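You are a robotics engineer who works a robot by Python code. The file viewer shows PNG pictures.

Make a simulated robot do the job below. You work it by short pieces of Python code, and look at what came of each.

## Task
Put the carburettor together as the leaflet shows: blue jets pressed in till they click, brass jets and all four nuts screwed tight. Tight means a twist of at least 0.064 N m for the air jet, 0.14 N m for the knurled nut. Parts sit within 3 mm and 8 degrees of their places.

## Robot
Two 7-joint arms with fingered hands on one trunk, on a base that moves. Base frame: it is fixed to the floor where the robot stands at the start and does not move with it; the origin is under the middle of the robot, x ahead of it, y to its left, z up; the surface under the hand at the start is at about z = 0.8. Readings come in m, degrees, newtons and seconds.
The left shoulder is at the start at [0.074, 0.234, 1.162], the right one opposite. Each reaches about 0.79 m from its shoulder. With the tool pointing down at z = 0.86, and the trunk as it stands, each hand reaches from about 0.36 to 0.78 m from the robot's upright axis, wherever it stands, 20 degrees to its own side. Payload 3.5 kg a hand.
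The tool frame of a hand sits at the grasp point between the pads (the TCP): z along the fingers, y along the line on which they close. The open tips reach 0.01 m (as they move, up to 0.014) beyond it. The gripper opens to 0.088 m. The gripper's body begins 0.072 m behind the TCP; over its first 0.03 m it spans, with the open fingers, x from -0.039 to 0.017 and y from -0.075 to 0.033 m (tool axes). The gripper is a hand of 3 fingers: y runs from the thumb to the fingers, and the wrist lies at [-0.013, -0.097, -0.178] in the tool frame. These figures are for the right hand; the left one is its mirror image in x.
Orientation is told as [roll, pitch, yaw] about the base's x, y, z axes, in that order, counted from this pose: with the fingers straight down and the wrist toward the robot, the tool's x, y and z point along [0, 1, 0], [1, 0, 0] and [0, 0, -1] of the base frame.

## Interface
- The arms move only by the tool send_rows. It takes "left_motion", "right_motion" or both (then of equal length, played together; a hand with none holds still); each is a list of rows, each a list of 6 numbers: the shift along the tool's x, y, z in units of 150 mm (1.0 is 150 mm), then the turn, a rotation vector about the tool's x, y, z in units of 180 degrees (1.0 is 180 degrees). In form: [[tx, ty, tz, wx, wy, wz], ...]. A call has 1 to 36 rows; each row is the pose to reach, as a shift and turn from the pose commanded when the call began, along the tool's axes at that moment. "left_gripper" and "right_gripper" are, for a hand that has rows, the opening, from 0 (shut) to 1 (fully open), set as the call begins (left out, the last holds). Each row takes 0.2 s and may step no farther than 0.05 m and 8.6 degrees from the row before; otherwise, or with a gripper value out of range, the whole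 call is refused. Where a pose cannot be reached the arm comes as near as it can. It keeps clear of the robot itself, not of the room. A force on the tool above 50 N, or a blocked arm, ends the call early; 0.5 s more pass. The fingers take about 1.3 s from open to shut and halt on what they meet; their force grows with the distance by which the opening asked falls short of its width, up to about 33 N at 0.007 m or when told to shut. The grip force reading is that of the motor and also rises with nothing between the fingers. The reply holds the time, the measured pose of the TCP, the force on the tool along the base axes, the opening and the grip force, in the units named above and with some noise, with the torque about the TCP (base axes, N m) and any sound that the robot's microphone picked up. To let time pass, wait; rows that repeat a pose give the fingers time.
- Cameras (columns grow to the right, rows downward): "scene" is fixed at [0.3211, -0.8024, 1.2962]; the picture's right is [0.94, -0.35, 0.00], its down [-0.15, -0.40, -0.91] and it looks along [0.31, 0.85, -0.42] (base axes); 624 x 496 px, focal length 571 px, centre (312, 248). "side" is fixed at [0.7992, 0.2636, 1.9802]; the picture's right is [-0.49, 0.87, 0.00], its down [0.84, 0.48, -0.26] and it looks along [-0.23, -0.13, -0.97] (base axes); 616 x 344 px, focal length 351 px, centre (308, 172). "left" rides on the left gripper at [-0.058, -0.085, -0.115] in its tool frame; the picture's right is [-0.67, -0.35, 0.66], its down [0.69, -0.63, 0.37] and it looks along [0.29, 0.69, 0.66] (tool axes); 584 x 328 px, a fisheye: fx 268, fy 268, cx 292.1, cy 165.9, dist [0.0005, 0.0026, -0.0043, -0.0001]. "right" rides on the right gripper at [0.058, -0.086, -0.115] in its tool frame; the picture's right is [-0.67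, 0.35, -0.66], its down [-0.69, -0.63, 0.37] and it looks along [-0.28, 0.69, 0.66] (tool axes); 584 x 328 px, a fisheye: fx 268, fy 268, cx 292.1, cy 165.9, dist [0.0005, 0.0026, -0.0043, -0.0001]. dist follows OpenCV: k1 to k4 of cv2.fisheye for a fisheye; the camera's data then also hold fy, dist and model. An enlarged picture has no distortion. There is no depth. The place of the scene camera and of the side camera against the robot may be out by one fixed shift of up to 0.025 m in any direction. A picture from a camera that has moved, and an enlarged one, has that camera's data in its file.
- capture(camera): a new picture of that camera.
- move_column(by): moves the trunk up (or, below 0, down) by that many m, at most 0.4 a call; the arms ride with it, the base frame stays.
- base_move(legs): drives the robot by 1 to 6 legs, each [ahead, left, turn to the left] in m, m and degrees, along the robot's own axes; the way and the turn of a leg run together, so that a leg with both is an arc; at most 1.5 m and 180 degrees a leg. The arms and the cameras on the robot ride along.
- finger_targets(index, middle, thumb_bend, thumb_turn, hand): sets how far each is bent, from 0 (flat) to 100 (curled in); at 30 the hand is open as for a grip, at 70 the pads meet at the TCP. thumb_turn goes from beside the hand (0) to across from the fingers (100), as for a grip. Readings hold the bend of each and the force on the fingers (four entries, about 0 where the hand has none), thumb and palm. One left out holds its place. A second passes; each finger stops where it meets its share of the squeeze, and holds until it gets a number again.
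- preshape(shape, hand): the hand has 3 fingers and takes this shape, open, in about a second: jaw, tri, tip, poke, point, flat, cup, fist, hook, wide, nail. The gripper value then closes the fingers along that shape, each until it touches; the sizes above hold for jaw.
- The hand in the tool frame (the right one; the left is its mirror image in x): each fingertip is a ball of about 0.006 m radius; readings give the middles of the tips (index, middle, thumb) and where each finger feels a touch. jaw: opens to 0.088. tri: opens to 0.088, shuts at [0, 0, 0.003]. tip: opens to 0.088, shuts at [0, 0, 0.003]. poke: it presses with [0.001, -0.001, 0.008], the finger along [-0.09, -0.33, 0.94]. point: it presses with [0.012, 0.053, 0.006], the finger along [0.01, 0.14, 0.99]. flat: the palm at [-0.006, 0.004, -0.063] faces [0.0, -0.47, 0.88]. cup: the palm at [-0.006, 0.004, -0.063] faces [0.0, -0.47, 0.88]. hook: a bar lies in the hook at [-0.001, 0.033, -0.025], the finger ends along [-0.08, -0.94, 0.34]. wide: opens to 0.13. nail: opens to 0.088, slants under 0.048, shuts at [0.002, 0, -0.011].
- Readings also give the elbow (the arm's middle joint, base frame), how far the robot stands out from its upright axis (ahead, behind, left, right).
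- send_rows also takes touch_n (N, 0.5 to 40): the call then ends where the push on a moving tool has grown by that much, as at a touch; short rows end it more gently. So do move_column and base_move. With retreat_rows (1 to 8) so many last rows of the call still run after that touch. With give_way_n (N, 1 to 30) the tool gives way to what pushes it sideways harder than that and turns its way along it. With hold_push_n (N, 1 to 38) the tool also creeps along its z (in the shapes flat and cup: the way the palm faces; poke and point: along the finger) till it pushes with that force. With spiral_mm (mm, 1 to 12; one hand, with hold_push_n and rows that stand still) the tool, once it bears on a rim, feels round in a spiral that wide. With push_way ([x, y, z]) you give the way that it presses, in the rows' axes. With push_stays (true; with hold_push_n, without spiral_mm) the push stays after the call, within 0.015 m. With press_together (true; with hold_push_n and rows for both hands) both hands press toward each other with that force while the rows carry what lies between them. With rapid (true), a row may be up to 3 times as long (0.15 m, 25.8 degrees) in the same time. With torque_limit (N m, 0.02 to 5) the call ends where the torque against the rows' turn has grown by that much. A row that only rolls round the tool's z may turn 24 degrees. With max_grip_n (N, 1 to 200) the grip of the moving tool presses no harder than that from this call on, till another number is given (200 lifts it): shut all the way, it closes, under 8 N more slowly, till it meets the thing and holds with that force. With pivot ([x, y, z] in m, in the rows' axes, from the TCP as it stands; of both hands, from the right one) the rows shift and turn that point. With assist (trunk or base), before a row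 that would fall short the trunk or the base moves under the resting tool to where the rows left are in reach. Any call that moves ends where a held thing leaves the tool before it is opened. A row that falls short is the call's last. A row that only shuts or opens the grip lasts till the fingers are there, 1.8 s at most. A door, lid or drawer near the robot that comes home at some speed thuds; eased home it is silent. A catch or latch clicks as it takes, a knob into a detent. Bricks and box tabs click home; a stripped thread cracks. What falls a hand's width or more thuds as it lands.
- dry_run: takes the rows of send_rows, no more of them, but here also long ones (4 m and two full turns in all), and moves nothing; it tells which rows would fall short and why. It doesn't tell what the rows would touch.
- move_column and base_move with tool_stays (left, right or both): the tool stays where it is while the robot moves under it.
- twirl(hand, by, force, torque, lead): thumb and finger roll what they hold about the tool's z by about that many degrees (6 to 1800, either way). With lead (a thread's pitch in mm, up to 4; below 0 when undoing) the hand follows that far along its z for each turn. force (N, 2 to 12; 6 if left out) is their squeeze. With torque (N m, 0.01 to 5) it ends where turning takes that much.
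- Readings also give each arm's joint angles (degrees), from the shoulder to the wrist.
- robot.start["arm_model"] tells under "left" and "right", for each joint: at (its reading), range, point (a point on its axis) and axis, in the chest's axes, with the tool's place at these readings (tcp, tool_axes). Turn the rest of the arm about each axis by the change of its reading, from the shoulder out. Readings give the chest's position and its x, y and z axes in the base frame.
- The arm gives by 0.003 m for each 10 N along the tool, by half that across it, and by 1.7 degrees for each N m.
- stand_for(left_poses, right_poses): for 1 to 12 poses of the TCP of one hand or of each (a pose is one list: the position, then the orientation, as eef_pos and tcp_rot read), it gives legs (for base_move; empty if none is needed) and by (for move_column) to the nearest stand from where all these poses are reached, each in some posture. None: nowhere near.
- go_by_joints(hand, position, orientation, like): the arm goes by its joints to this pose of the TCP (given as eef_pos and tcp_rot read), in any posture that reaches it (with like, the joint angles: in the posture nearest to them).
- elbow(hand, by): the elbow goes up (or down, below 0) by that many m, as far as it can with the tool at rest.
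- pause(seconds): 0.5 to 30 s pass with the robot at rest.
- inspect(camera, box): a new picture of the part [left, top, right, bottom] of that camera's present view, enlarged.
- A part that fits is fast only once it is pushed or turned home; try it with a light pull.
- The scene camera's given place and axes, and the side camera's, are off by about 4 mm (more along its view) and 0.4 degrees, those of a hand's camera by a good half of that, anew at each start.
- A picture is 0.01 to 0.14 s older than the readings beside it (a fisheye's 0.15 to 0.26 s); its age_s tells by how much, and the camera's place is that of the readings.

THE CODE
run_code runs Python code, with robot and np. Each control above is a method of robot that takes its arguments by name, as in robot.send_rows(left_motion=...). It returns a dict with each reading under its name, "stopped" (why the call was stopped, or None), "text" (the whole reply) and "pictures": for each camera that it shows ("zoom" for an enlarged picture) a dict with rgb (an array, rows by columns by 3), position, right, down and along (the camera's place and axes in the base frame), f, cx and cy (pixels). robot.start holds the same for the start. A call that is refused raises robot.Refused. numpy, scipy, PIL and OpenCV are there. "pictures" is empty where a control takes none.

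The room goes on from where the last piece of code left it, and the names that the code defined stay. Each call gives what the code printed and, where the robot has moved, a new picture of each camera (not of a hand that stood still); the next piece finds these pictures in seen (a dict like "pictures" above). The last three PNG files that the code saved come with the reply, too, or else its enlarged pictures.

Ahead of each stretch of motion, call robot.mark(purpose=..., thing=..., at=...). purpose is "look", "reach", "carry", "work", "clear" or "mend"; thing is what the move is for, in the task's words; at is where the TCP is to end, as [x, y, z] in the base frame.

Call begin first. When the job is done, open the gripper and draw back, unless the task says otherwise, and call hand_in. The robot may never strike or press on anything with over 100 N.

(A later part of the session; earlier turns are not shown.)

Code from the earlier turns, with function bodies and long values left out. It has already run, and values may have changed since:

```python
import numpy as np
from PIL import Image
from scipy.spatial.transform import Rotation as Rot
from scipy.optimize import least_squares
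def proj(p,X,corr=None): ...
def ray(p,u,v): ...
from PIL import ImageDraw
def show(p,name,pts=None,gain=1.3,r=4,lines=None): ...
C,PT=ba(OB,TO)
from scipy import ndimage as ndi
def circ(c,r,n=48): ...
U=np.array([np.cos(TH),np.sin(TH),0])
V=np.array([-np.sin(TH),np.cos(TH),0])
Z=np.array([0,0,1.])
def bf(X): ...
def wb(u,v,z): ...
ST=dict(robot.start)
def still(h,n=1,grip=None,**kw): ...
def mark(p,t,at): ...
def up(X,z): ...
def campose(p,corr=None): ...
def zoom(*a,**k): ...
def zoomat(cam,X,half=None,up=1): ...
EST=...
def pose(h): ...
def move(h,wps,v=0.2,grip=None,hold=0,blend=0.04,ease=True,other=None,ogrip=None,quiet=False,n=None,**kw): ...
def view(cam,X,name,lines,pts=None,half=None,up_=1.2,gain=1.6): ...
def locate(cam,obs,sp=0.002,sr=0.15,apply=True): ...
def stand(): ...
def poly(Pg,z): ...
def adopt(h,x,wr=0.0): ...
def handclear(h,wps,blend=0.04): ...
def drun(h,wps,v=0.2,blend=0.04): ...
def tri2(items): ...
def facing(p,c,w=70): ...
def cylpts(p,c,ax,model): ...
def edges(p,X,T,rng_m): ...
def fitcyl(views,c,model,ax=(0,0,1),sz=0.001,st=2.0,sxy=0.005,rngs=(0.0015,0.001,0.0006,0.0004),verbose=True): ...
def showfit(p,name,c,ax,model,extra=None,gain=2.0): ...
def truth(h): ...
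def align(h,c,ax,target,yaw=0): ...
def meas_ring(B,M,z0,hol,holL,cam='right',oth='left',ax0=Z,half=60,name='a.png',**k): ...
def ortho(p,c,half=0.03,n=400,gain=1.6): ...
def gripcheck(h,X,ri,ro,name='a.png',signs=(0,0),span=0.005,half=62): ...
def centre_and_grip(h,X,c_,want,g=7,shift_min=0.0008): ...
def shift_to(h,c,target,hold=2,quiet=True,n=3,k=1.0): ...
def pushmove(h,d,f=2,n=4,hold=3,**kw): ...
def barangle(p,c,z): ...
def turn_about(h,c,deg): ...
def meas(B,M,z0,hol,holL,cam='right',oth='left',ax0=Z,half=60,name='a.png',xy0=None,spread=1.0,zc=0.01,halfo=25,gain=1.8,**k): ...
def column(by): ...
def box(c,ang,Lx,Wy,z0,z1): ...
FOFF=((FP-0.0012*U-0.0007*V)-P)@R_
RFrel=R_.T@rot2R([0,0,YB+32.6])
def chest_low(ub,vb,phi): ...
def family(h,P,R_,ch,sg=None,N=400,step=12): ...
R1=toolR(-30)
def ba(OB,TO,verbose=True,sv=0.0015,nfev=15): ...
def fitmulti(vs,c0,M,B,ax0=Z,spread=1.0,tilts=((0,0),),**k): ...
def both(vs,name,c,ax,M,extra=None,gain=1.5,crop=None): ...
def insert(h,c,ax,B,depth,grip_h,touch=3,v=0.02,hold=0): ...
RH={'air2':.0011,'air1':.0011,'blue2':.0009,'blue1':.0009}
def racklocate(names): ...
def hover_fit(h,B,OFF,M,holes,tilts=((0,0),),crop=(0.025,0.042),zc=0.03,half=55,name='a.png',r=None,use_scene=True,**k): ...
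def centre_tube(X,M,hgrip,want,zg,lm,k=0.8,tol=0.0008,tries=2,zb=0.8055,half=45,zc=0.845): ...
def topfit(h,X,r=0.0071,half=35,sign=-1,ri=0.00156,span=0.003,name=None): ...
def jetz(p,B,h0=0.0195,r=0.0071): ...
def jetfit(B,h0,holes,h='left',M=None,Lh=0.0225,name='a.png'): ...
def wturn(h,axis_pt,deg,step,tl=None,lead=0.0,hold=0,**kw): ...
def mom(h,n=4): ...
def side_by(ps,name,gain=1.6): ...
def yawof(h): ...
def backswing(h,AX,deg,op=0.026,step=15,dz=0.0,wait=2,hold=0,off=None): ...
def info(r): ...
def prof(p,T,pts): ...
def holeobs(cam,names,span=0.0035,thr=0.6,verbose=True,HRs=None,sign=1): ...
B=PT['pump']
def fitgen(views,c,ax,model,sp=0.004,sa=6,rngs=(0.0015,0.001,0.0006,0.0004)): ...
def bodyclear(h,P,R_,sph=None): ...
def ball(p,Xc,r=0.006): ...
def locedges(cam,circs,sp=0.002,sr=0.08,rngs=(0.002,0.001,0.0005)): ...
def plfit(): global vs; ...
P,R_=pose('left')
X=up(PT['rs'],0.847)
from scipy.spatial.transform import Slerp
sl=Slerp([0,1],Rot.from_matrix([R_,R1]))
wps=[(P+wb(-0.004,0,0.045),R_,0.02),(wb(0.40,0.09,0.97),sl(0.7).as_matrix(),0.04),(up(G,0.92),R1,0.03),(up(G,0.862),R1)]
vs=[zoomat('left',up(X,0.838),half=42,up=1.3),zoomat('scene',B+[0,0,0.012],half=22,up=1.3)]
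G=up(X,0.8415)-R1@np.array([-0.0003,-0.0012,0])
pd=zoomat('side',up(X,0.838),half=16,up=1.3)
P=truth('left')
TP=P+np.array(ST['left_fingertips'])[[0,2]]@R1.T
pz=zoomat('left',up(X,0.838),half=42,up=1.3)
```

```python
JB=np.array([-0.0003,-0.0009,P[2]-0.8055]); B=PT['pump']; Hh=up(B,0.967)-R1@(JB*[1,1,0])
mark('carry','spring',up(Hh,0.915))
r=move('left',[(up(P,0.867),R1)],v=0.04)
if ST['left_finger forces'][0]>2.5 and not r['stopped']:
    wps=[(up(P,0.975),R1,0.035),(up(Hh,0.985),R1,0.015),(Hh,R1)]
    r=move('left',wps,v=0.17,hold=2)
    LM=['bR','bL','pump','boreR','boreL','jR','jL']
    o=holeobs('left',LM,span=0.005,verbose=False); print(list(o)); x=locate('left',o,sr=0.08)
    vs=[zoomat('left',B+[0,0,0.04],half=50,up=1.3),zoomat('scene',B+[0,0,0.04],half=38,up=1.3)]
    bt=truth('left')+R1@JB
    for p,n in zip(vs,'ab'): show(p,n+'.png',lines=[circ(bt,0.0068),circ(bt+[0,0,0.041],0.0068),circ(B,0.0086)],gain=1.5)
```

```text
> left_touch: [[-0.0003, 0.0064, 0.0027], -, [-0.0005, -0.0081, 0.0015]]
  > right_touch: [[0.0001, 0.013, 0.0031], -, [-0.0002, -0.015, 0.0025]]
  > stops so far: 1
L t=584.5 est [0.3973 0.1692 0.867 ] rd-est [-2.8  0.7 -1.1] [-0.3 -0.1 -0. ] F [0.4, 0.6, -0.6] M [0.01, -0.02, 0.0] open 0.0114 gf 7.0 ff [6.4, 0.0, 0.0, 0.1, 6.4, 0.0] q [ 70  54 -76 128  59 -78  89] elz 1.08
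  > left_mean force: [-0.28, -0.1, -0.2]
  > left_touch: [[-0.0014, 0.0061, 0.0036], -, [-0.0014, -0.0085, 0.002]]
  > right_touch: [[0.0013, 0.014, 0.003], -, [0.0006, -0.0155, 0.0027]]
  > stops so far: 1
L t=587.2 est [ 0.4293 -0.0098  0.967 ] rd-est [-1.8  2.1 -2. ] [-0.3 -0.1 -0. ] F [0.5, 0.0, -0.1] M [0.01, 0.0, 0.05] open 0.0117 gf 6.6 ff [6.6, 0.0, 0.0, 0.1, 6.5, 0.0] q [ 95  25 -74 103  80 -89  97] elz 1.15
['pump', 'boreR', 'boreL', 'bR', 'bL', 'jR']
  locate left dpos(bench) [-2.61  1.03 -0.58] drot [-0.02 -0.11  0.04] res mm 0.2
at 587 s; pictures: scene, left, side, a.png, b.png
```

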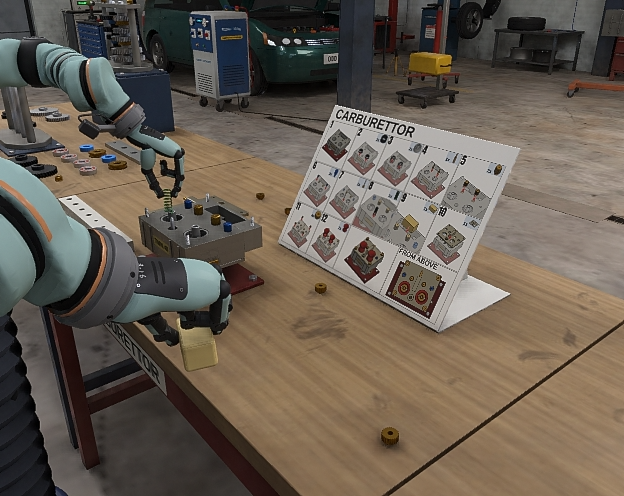

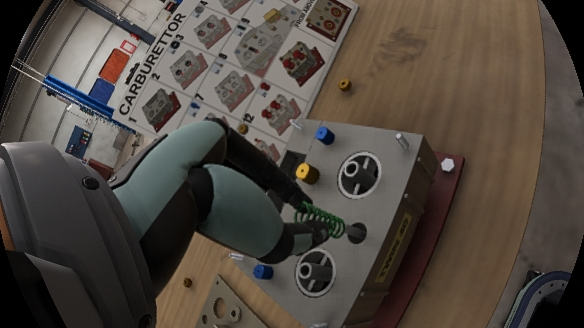

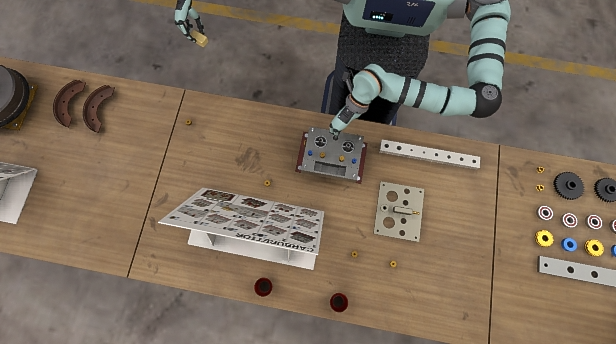

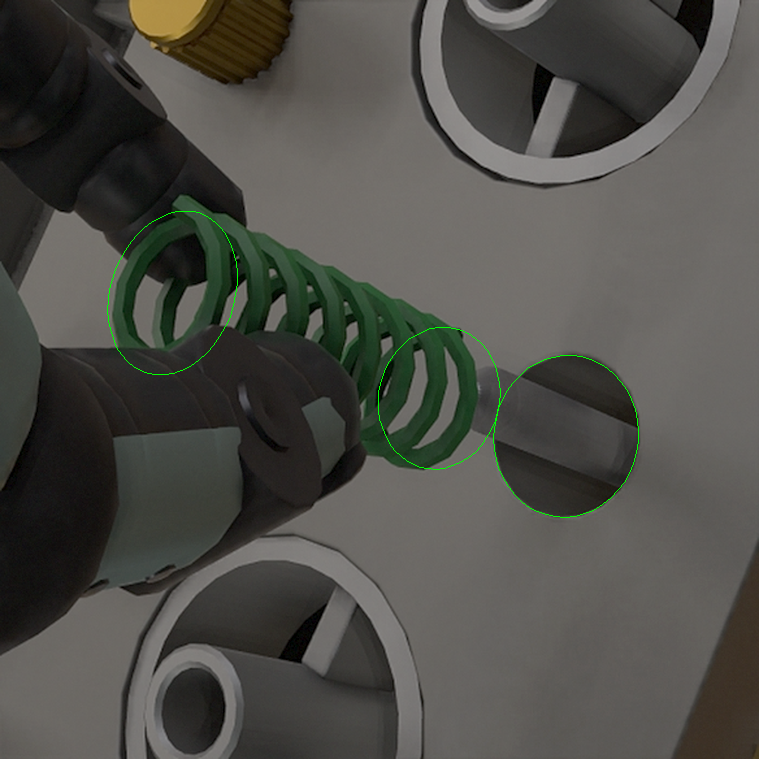

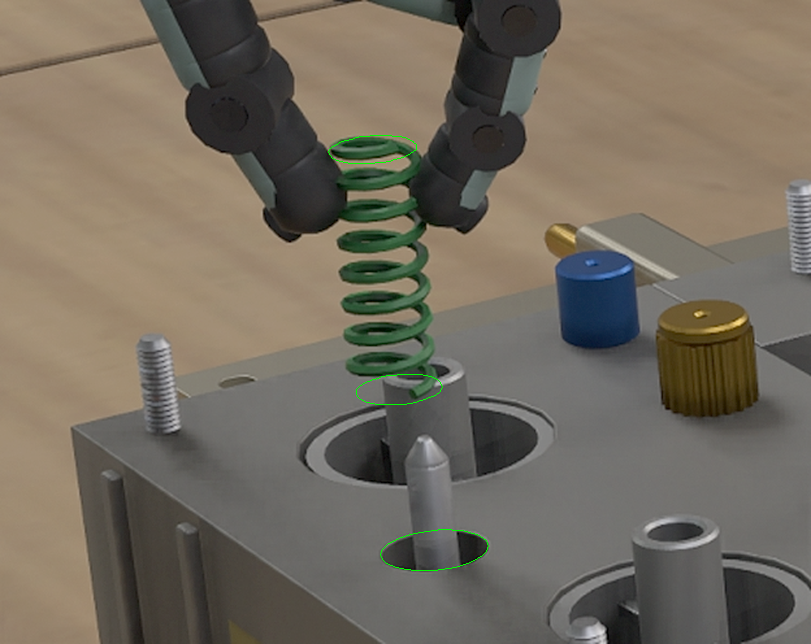

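```python
def greenmask(p):
    a=p['rgb'].astype(float); return (a[...,1]>1.25*a[...,0]+2)&(a[...,1]>1.25*a[...,2]+2)
def helix(c,ax,ph,r=0.006,pitch=0.0051,turns=8,n=400):
    e1=np.cross(ax,U); e1/=np.linalg.norm(e1); e2=np.cross(ax,e1); t=np.linspace(0,turns,n)
    return c+ax*(t*pitch+0.0008)[:,None]+r*(np.cos(2*np.pi*t+ph)[:,None]*e1+np.sin(2*np.pi*t+ph)[:,None]*e2)
def springfit(vs,c0,ax0=Z,ph0=None,pitch=0.0051):
    D=[]
    for p in vs:
        m=greenmask(p); sc=p['f']/np.linalg.norm(c0-campose(p)[1]); D.append((ndi.distance_transform_edt(~m)-np.minimum(ndi.distance_transform_edt(m),0.0006*sc)+0.0006*sc)/sc)
    def f(x):
        ax=ax0+x[3]*U+x[4]*V; ax/=np.linalg.norm(ax); H=helix(c0+x[:3],ax,x[5],r=x[6],pitch=x[7]); o=[]
        for p,d in zip(vs,D):
            uv=proj(p,H); o.append(ndi.map_coordinates(d,[uv[:,1],uv[:,0]],order=1,mode='nearest')/0.0004)
        return np.r_[np.concatenate(o),x[:3]/0.003,x[3:5]/0.06,(x[6]-0.006)/0.0001,(x[7]-pitch)/0.00005]
    res=[least_squares(f,[du,0,0,tu,0,ph,0.006,pitch],loss='cauchy',x_scale=[1e-3]*3+[.02,.02,.3,1e-4,5e-5],max_nfev=40) for ph in (np.arange(0,6.28,1.05) if ph0 is None else [ph0]) for du,tu in ((0,0),(-0.0012,0.03),(0.0012,-0.03))]
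    s=min(res,key=lambda s:s.cost); x=s.x; ax=ax0+x[3]*U+x[4]*V; ax/=np.linalg.norm(ax); c=c0+x[:3]
    print('cost',round(s.cost),sorted(round(r_.cost) for r_ in res)[:4],'bottom-hole',(bf(c-B)*1000).round(2),'tilt',np.degrees(bf(ax)[:2]).round(1),'r',x[6].round(5),'pitch',x[7].round(5),'ph',x[5].round(2))
    H=helix(c,ax,x[5],x[6],x[7])
    for p,n in zip(vs,'ab'):
        im=Image.fromarray((255*(p['rgb']/255.)**(1/1.5)).astype(np.uint8)); d=ImageDraw.Draw(im); d.line([tuple(q) for q in proj(p,H)],fill=(255,0,255)); d.line([tuple(q) for q in proj(p,circ(B,0.0086))],fill=(255,255,0)); im.save(n+'.png')
    return c,ax,x[5]
c,ax,ph=springfit(vs,bt)
```

```text
cost 125 [125, 134, 135, 200] bottom-hole [-1.15 -2.25 28.29] tilt [ 0.7 -0.4] r 0.00298 pitch 0.00522 ph 1.51
at 587 s; pictures: a.png, b.png
```

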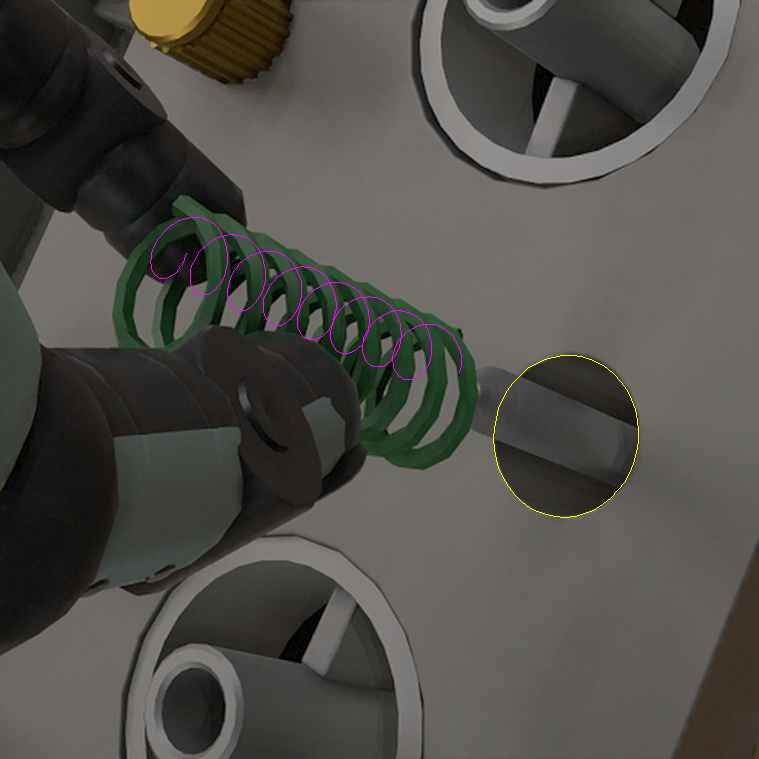

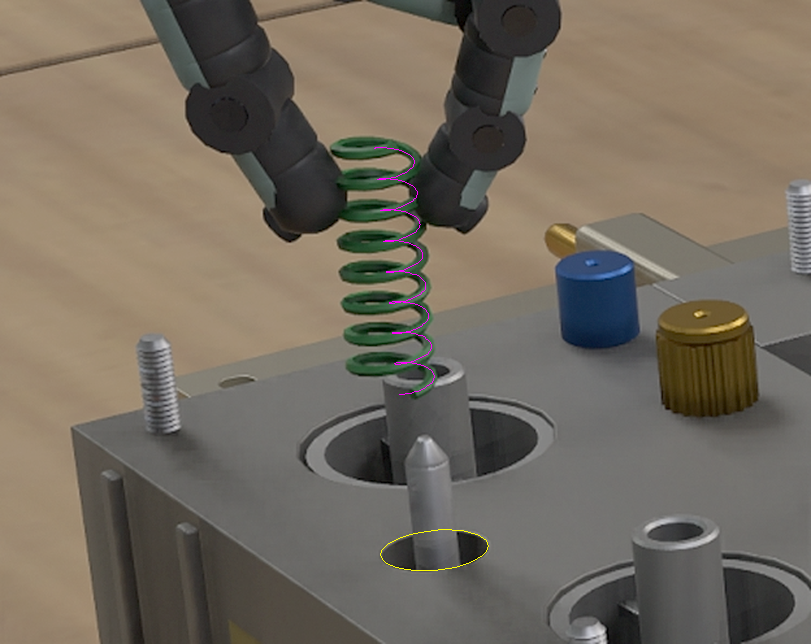

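```python
def springfit(vs,c0,ax0=Z,ph0=None,pitch=0.0052,r=0.0061):
    D=[]
    for p in vs:
        m=greenmask(p); sc=p['f']/np.linalg.norm(c0-campose(p)[1]); D.append((ndi.distance_transform_edt(~m)-np.minimum(ndi.distance_transform_edt(m),0.0006*sc)+0.0006*sc)/sc)
    def f(x):
        ax=ax0+x[3]*U+x[4]*V; ax/=np.linalg.norm(ax); H=helix(c0+x[:3],ax,x[5],r=r,pitch=pitch); o=[]
        for p,d in zip(vs,D):
            uv=proj(p,H); o.append(ndi.map_coordinates(d,[uv[:,1],uv[:,0]],order=1,mode='nearest')/0.0004)
        return np.r_[np.concatenate(o),x[:3]/0.003,x[3:5]/0.06]
    res=[least_squares(f,[du,0,0,tu,0,ph],loss='cauchy',x_scale=[1e-3]*3+[.02,.02,.3],max_nfev=40) for ph in (np.arange(0,6.28,1.05) if ph0 is None else [ph0]) for du,tu in ((0,0),(-0.0012,0.03),(0.0012,-0.03))]
    s=min(res,key=lambda s:s.cost); x=s.x; ax=ax0+x[3]*U+x[4]*V; ax/=np.linalg.norm(ax); c=c0+x[:3]
    print('cost',round(s.cost),sorted(round(r_.cost) for r_ in res)[:4],'bottom-hole',(bf(c-B)*1000).round(2),'tilt',np.degrees(bf(ax)[:2]).round(1),'ph',x[5].round(2))
    H=helix(c,ax,x[5],r,pitch)
    for p,n in zip(vs,'ab'):
        im=Image.fromarray((255*(p['rgb']/255.)**(1/1.5)).astype(np.uint8)); d=ImageDraw.Draw(im); d.line([tuple(q) for q in proj(p,H)],fill=(255,0,255)); d.line([tuple(q) for q in proj(p,circ(B,0.0086))],fill=(255,255,0)); im.save(n+'.png')
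    return c,ax,x[5]
c,ax,ph=springfit(vs,bt)
t,d=ray(vs[1],423,437); rodtop=t+d*(((B-t)*[1,1,0])@d/((d*[1,1,0])@d)); print('rod top',bf(rodtop-B)*1000)
```

```text
cost 267 [267, 268, 269, 286] bottom-hole [-3.86  0.78 29.51] tilt [ 2.3 -1.5] ph 3.2
rod top [ 0.1023 -0.0465 20.0019]
at 587 s; pictures: a.png, b.png
```

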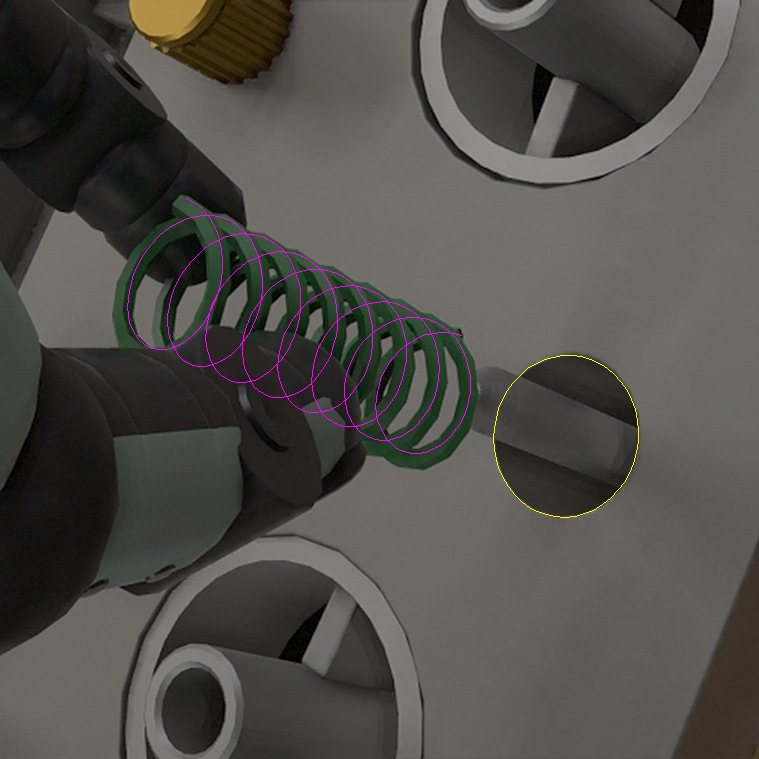

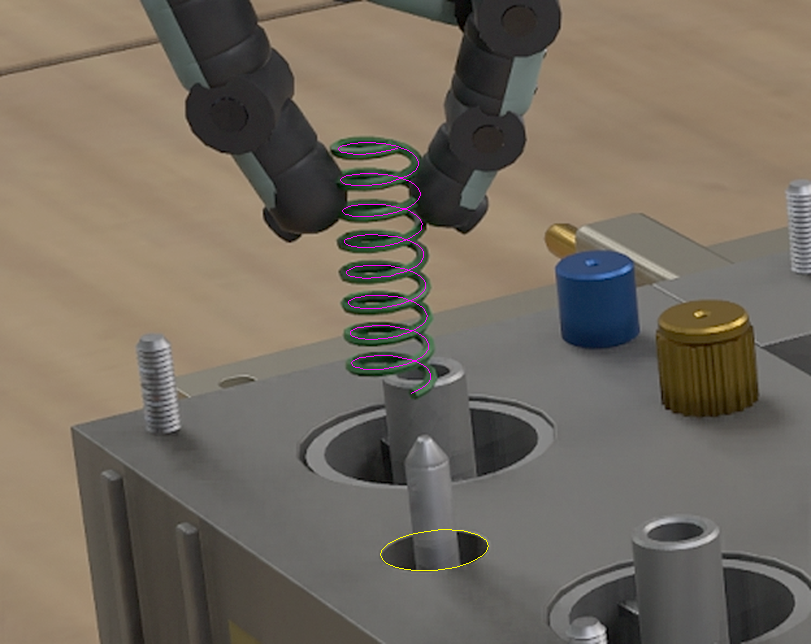

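```python
c=c+0.0003*V
P=truth('left'); JB=(c-P)@pose('left')[1]
Pa,Ra=align('left',c,ax,B+[0,0,0.0215]); Pa=P+(Pa-P)*[0.9,0.9,1]
r=move('left',[(Pa,Ra)],n=5,hold=2)
o=holeobs('left',LM,span=0.004,verbose=False); print(list(o)); x=locate('left',o,sr=0.08)
vs=[zoomat('left',B+[0,0,0.034],half=50,up=1.3),zoomat('scene',B+[0,0,0.034],half=38,up=1.3)]
c,ax,ph=springfit(vs,truth('left')+Ra@JB,ph0=ph,r=0.0063)
```

```text
> left_mean force: [-0.21, -0.22, -0.23]
  > left_touch: [[-0.0011, 0.0056, 0.0027], -, [-0.0006, -0.0086, 0.0024]]
  > right_touch: [[0.0011, 0.012, 0.003], -, [0.0003, -0.0144, 0.0031]]
  > stops so far: 1
L t=588.9 est [ 0.4289 -0.0089  0.9585] rd-est [ 1.1  0.8 -0.8] [ 0.2 -0.2 -0.3] F [0.6, -0.3, -0.3] M [-0.01, 0.03, 0.0] open 0.0117 gf 6.9 ff [6.3, 0.1, 0.0, 0.0, 6.2, 0.0] q [ 93  25 -75 104  75 -88  98] elz 1.14
['pump', 'boreR', 'boreL', 'bR', 'bL', 'jR']
  locate left dpos(bench) [0.94 0.22 1.21] drot [ 0.   -0.03  0.14] res mm 0.12
cost 290 [290, 290, 291] bottom-hole [ 0.55 -0.03 22.91] tilt [-0.1 -0. ] ph 3.21
at 589 s; pictures: scene, left, side, a.png, b.png
```

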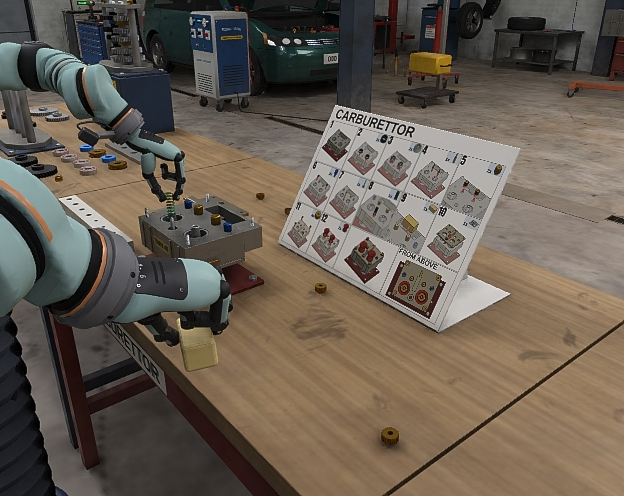

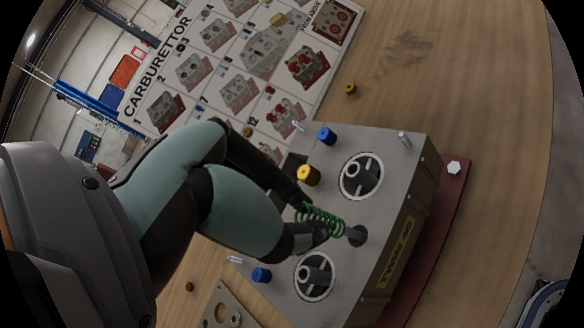

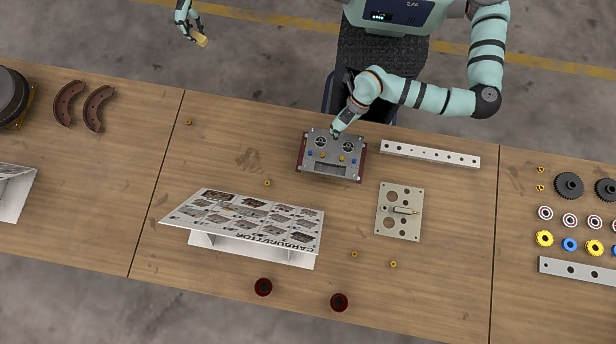

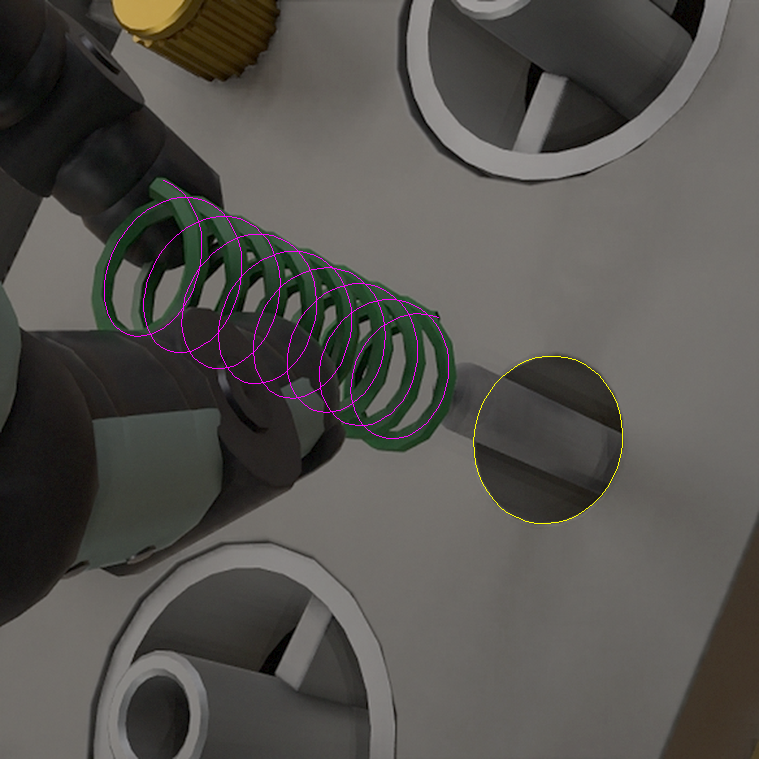

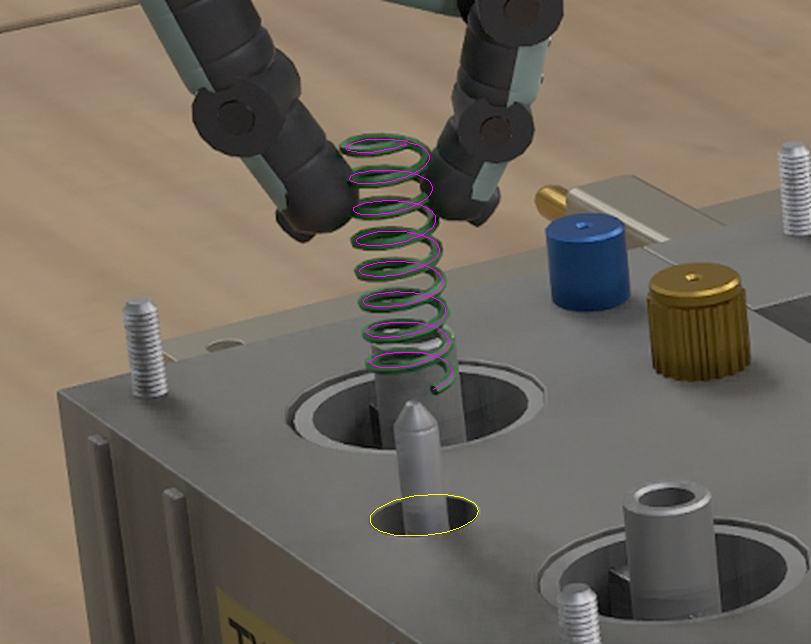

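```python
P=truth('left'); R_=pose('left')[1]; EST['left']=(P,R_); d=(B-c-0.0002*V)*[0.6,0.6,0]
r=move('left',[(P+d+[0,0,-0.004],R_,0.001),(up(P+d,0.9145),R_)],v=0.025,touch_n=2); info(r)
if not r['stopped']:
    mark('clear','spring',pose('left')[0]); r=still('left',2,grip=0.027); info(r)
ps=view('scene',B+[0,0,0.012],'a.png',[circ(B,0.0086)],half=26)
```

```text
STOPPED: stopped in row 8 (left hand): the force on the tool changed by as much as was asked; the commanded pose now lies on the row's line, as far along as the tool got
  > left_touch: [[-0.0007, 0.0064, 0.0017], -, [-0.0014, -0.0078, 0.0015]]
  > right_touch: [[0.001, 0.0128, 0.0035], -, [0.0008, -0.015, 0.0036]]
  > stops so far: 1
  > stopped in row 8 (left hand): the force on the tool changed by as much as was asked; the commanded pose now lies on the row's line, as far along as the tool got
L t=591.0 est [ 0.4295 -0.0088  0.9354] rd-est [0.7 0.5 0. ] [ 0.2 -0.2 -0.3] F [-0.6, 0.2, -0.5] M [-0.03, 0.0, 0.03] open 0.0103 gf 6.8 ff [4.3, 0.0, 0.0, 0.0, 4.4, 0.0] q [ 91  24 -76 104  71 -87  98] elz 1.13
{'stopped': "stopped in row 8 (left hand): the force on the tool changed by as much as was asked; the commanded pose now lies on the row's line, as far along as the tool got", 'time': 591.0, 'stopped in row 8 (left hand)': "the force on the tool changed by as much as was asked; the commanded pose now lies on the row's line, as far along as the tool got"}
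at 591 s; pictures: scene, left, side, a.png
```

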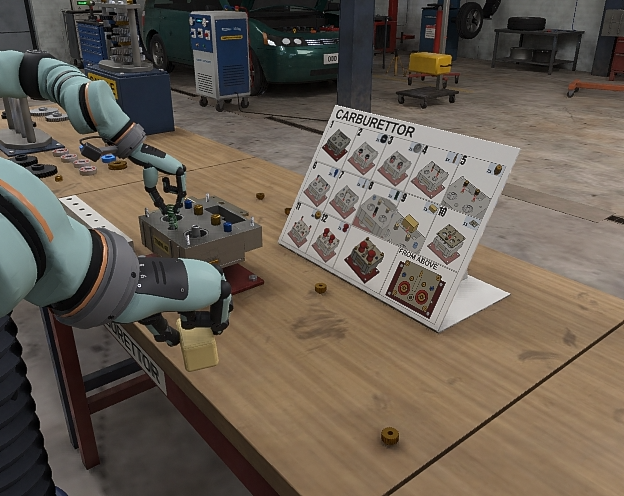

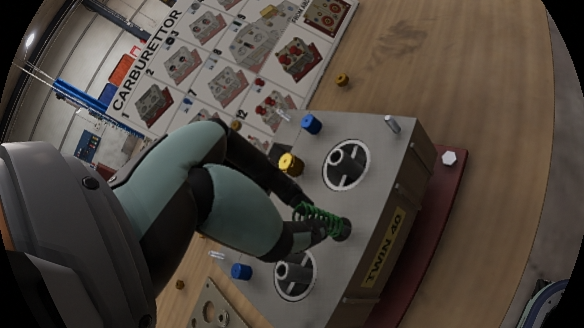

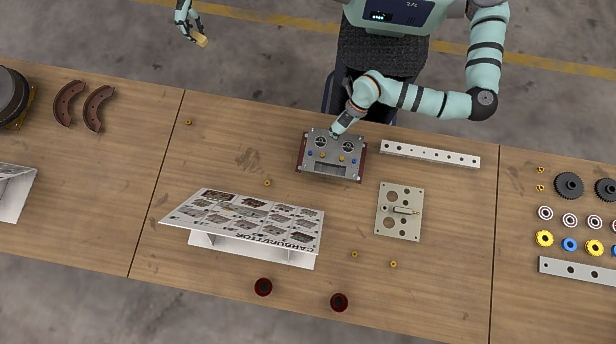

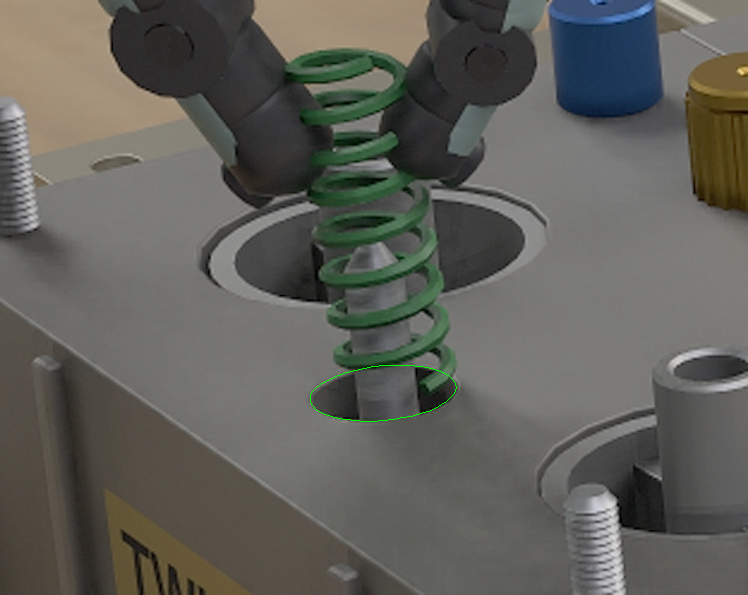

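```python
o=holeobs('left',['bR','bL','boreR','boreL','jR'],span=0.004,verbose=False); print(list(o)); x=locate('left',o,sr=0.08)
vs=[zoomat('left',B+[0,0,0.016],half=50,up=1.3),zoomat('scene',B+[0,0,0.018],half=34,up=1.3)]
c,ax,ph=springfit(vs,B+0.0012*U,ax0=Z-0.05*U,ph0=ph,r=0.0063); print(ST['left_fingertips'],(c+ax*0.034-truth('left'))@pose('left')[1]*1000)
```

```text
['boreR', 'boreL', 'bR', 'bL', 'jR']
  locate left dpos(bench) [ 0.29 -0.26  1.04] drot [ 0.01 -0.04  0.12] res mm 0.22
cost 406 [406, 407, 408] bottom-hole [ 1.6  -0.63  1.66] tilt [-2.5  0.7] ph 3.19
[[-0.0008, 0.007, 0.0026], [0.0073, -0.002, -0.0487], [0.0001, -0.0111, 0.0016]] [-1.2765 -0.7068 -0.7172]
at 591 s; pictures: a.png, b.png
```

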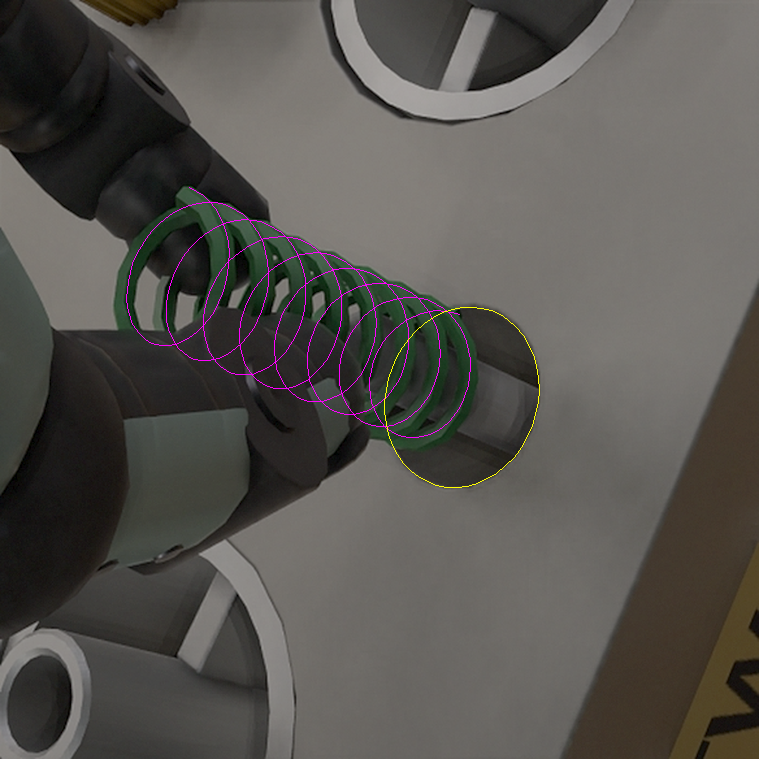

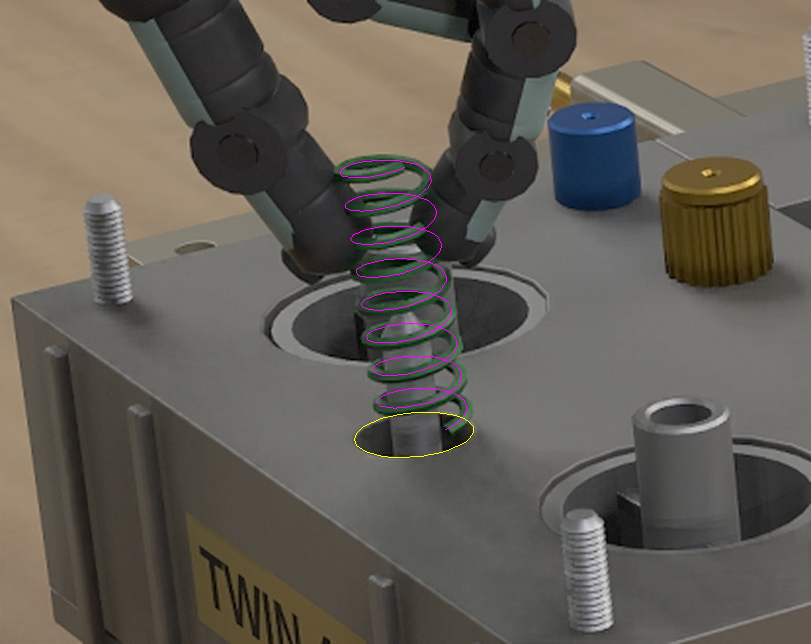

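```python
c=c+0.0003*U+0.0003*V; ax=ax-0.008*U
P=truth('left'); JB=(c-P)@pose('left')[1]
Pa,Ra=align('left',c,ax,B+[0,0,0.002]); Pa=P+(Pa-P)*[0.9,0.9,1]
r=move('left',[(Pa,Ra)],n=3,hold=2)
o=holeobs('left',['bR','bL','boreR','boreL','jR'],span=0.004,verbose=False); print(list(o)); x=locate('left',o,sr=0.08)
vs=[zoomat('left',B+[0,0,0.016],half=50,up=1.3),zoomat('scene',B+[0,0,0.018],half=34,up=1.3)]
c,ax,ph=springfit(vs,truth('left')+Ra@JB,ph0=ph,r=0.0063)
```

```text
> left_mean force: [0.11, 0.08, -0.25]
  > left_touch: [[-0.0006, 0.0061, 0.0036], -, [-0.0005, -0.0079, 0.0025]]
  > right_touch: [[0.0007, 0.0131, 0.0035], -, [0.0005, -0.0158, 0.0031]]
  > stops so far: 1
L t=592.1 est [ 0.4296 -0.0091  0.9368] rd-est [-0.4 -0.3 -0.8] [-0.3 -0.2 -0. ] F [0.0, -0.4, -1.0] M [-0.02, 0.01, 0.01] open 0.0088 gf 6.7 ff [5.0, 0.1, 0.0, 0.0, 5.1, 0.1] q [ 91  24 -75 102  75 -86  96] elz 1.13
['boreR', 'boreL', 'bR', 'bL', 'jR']
  locate left dpos(bench) [ 0.06 -0.94 -0.08] drot [-0.04 -0.14  0.01] res mm 0.24
cost 423 [423, 424, 424] bottom-hole [-0.37 -1.27  1.87] tilt [ 1.5 -0.3] ph 3.28
at 592 s; pictures: scene, side, a.png, b.png
```

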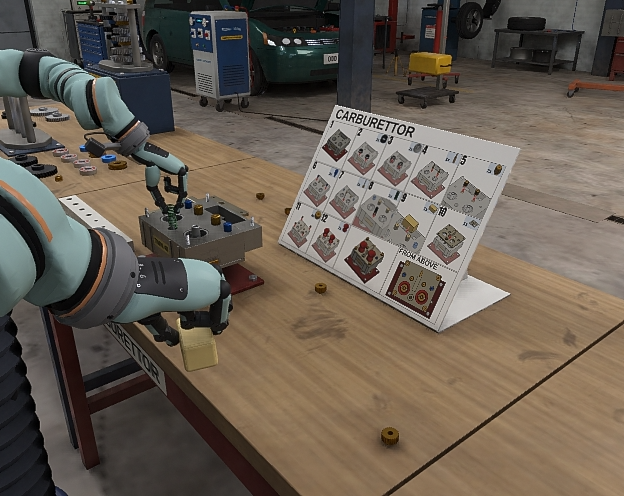

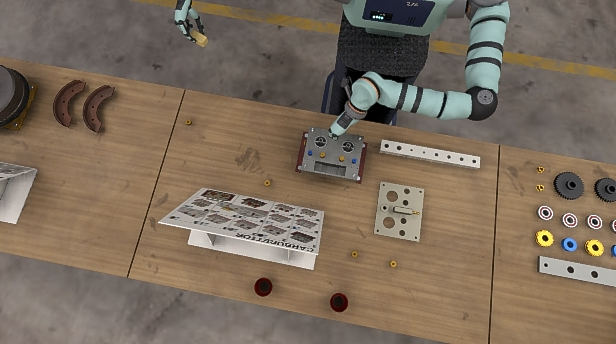

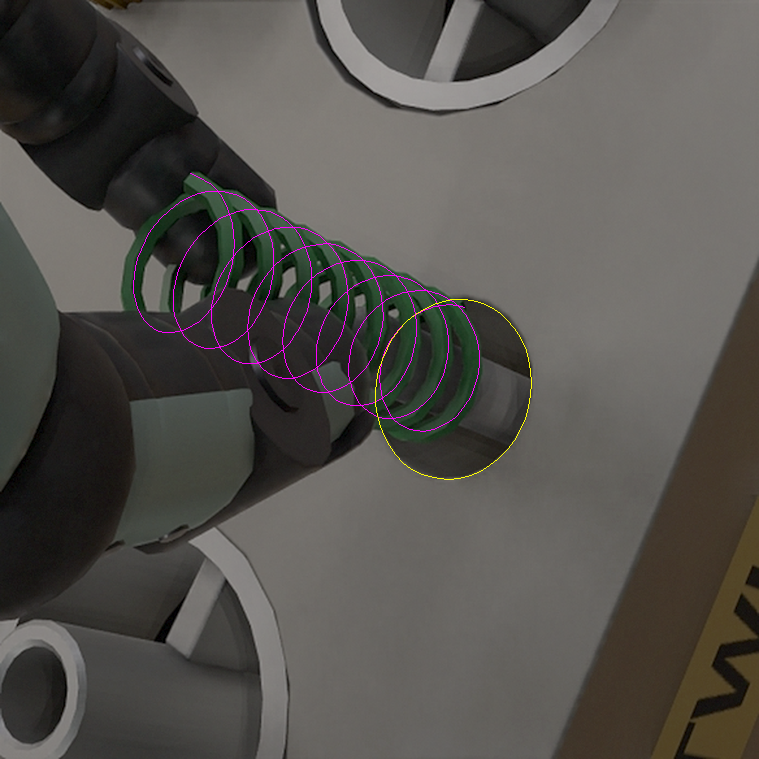

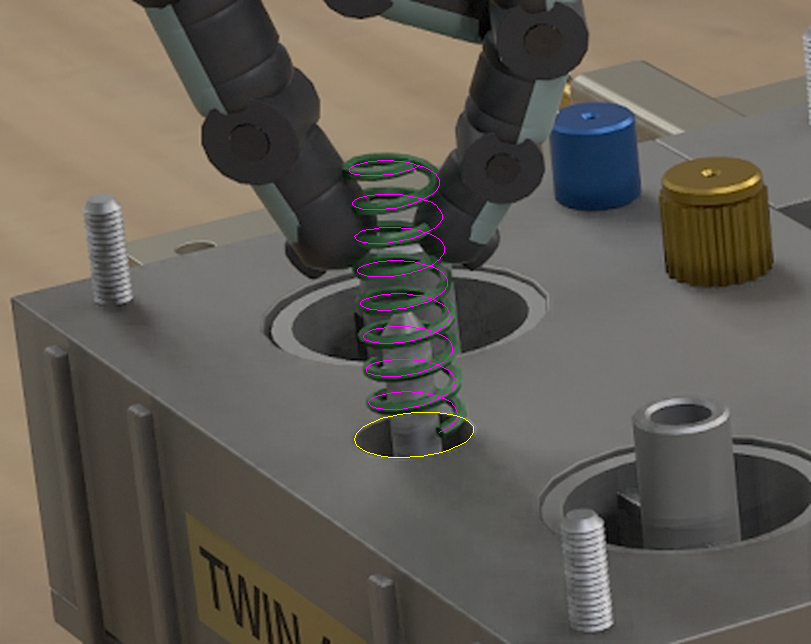

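```python
P=truth('left'); R_=pose('left')[1]; EST['left']=(P,R_); d=wb(0.0001,0.0007,0)
r=move('left',[(P+d+[0,0,-0.0008],R_,0.0005),(P+d+[0,0,-0.005],R_,0.001),(up(P+d-0.0006*U,0.9150),R_)],v=0.016,touch_n=2); info(r)
if not r['stopped']:
    mark('clear','spring',pose('left')[0]); r=still('left',2,grip=0.027); info(r)
ps=view('scene',B+[0,0,0.012],'a.png',[circ(B,0.0086)],half=26)
```

```text
> left_touch: [[-0.0006, 0.0069, 0.0029], -, [-0.0008, -0.0083, 0.002]]
  > right_touch: [[0.001, 0.0128, 0.0028], -, [-0.0001, -0.015, 0.0026]]
  > stops so far: 1
L t=594.4 est [ 0.4292 -0.0094  0.915 ] rd-est [-0.3  1.  -1.2] [-0.2 -0.3 -0. ] F [0.9, 0.3, 0.3] M [-0.04, -0.03, 0.0] open 0.0088 gf 7.6 ff [4.9, 0.0, 0.0, 0.0, 4.9, 0.0] q [ 89  23 -77 101  71 -85  96] elz 1.11
{'stopped': None, 'time': 594.4}
  > left_mean force: [0.01, -0.09, -0.03]
  > right_touch: [[0.0011, 0.0121, 0.0032], -, [0.0002, -0.0151, 0.0031]]
  > stops so far: 1
L t=596.2 est [ 0.4292 -0.0094  0.915 ] rd-est [-0.2  1.1 -1.2] [-0.2 -0.3 -0. ] F [0.1, -0.8, 0.5] M [0.01, 0.04, 0.01] open 0.0286 gf 0.1 ff [0.0, 0.0, 0.0, 0.0, 0.0, 0.0] q [ 89  23 -77 101  71 -85  96] elz 1.11
{'stopped': None, 'time': 596.2}
at 596 s; pictures: scene, left, side, a.png
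```

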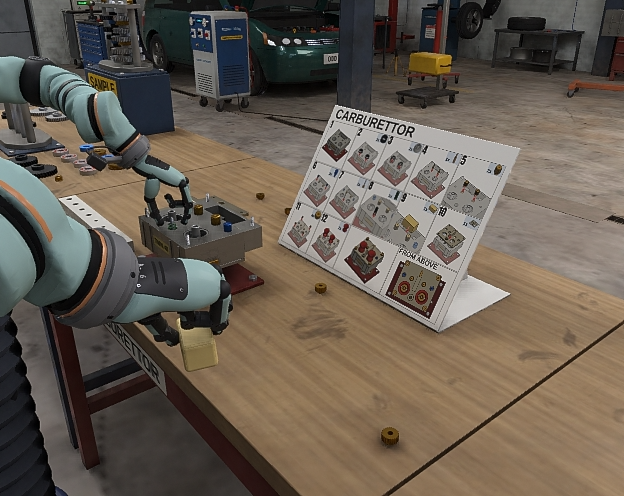

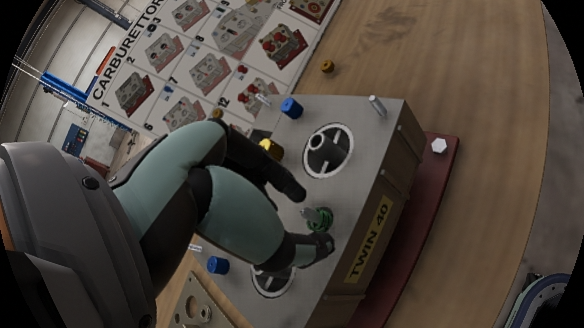

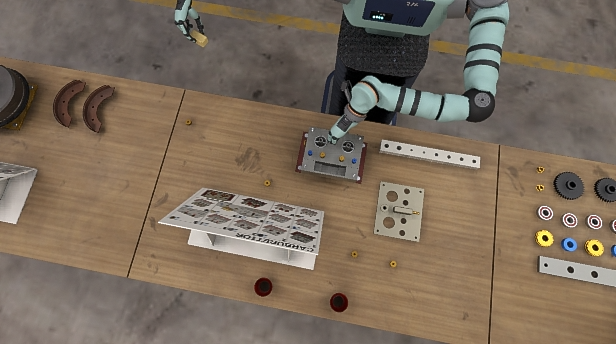

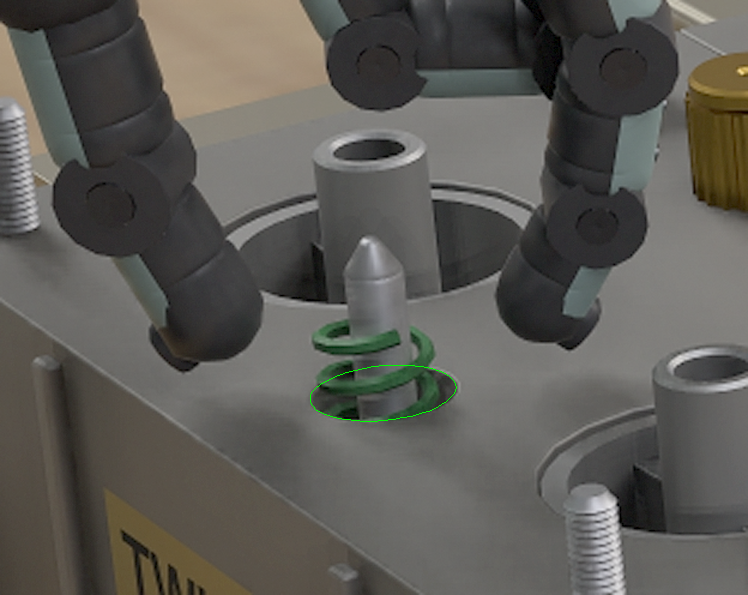

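```python
print(FOFF,RFrel)
p=zoom('scene',[345,170,480,277]); show(p,'a.png',gain=1.0)
Lc=wb(0.6084,0.243,0.815)
p=zoomat('side',Lc,half=42,up=1.6); show(p,'b.png',gain=1.3)
p=zoom('scene',[380,245,460,325]); show(p,'c.png',gain=1.2)
```

```text
[ 0.0027 -0.0008 -0.0019] [[ 0.867   0.0325 -0.4973]
 [-0.097   0.9898 -0.1045]
 [ 0.4888  0.1389  0.8613]]
at 596 s; pictures: a.png, b.png, c.png
```

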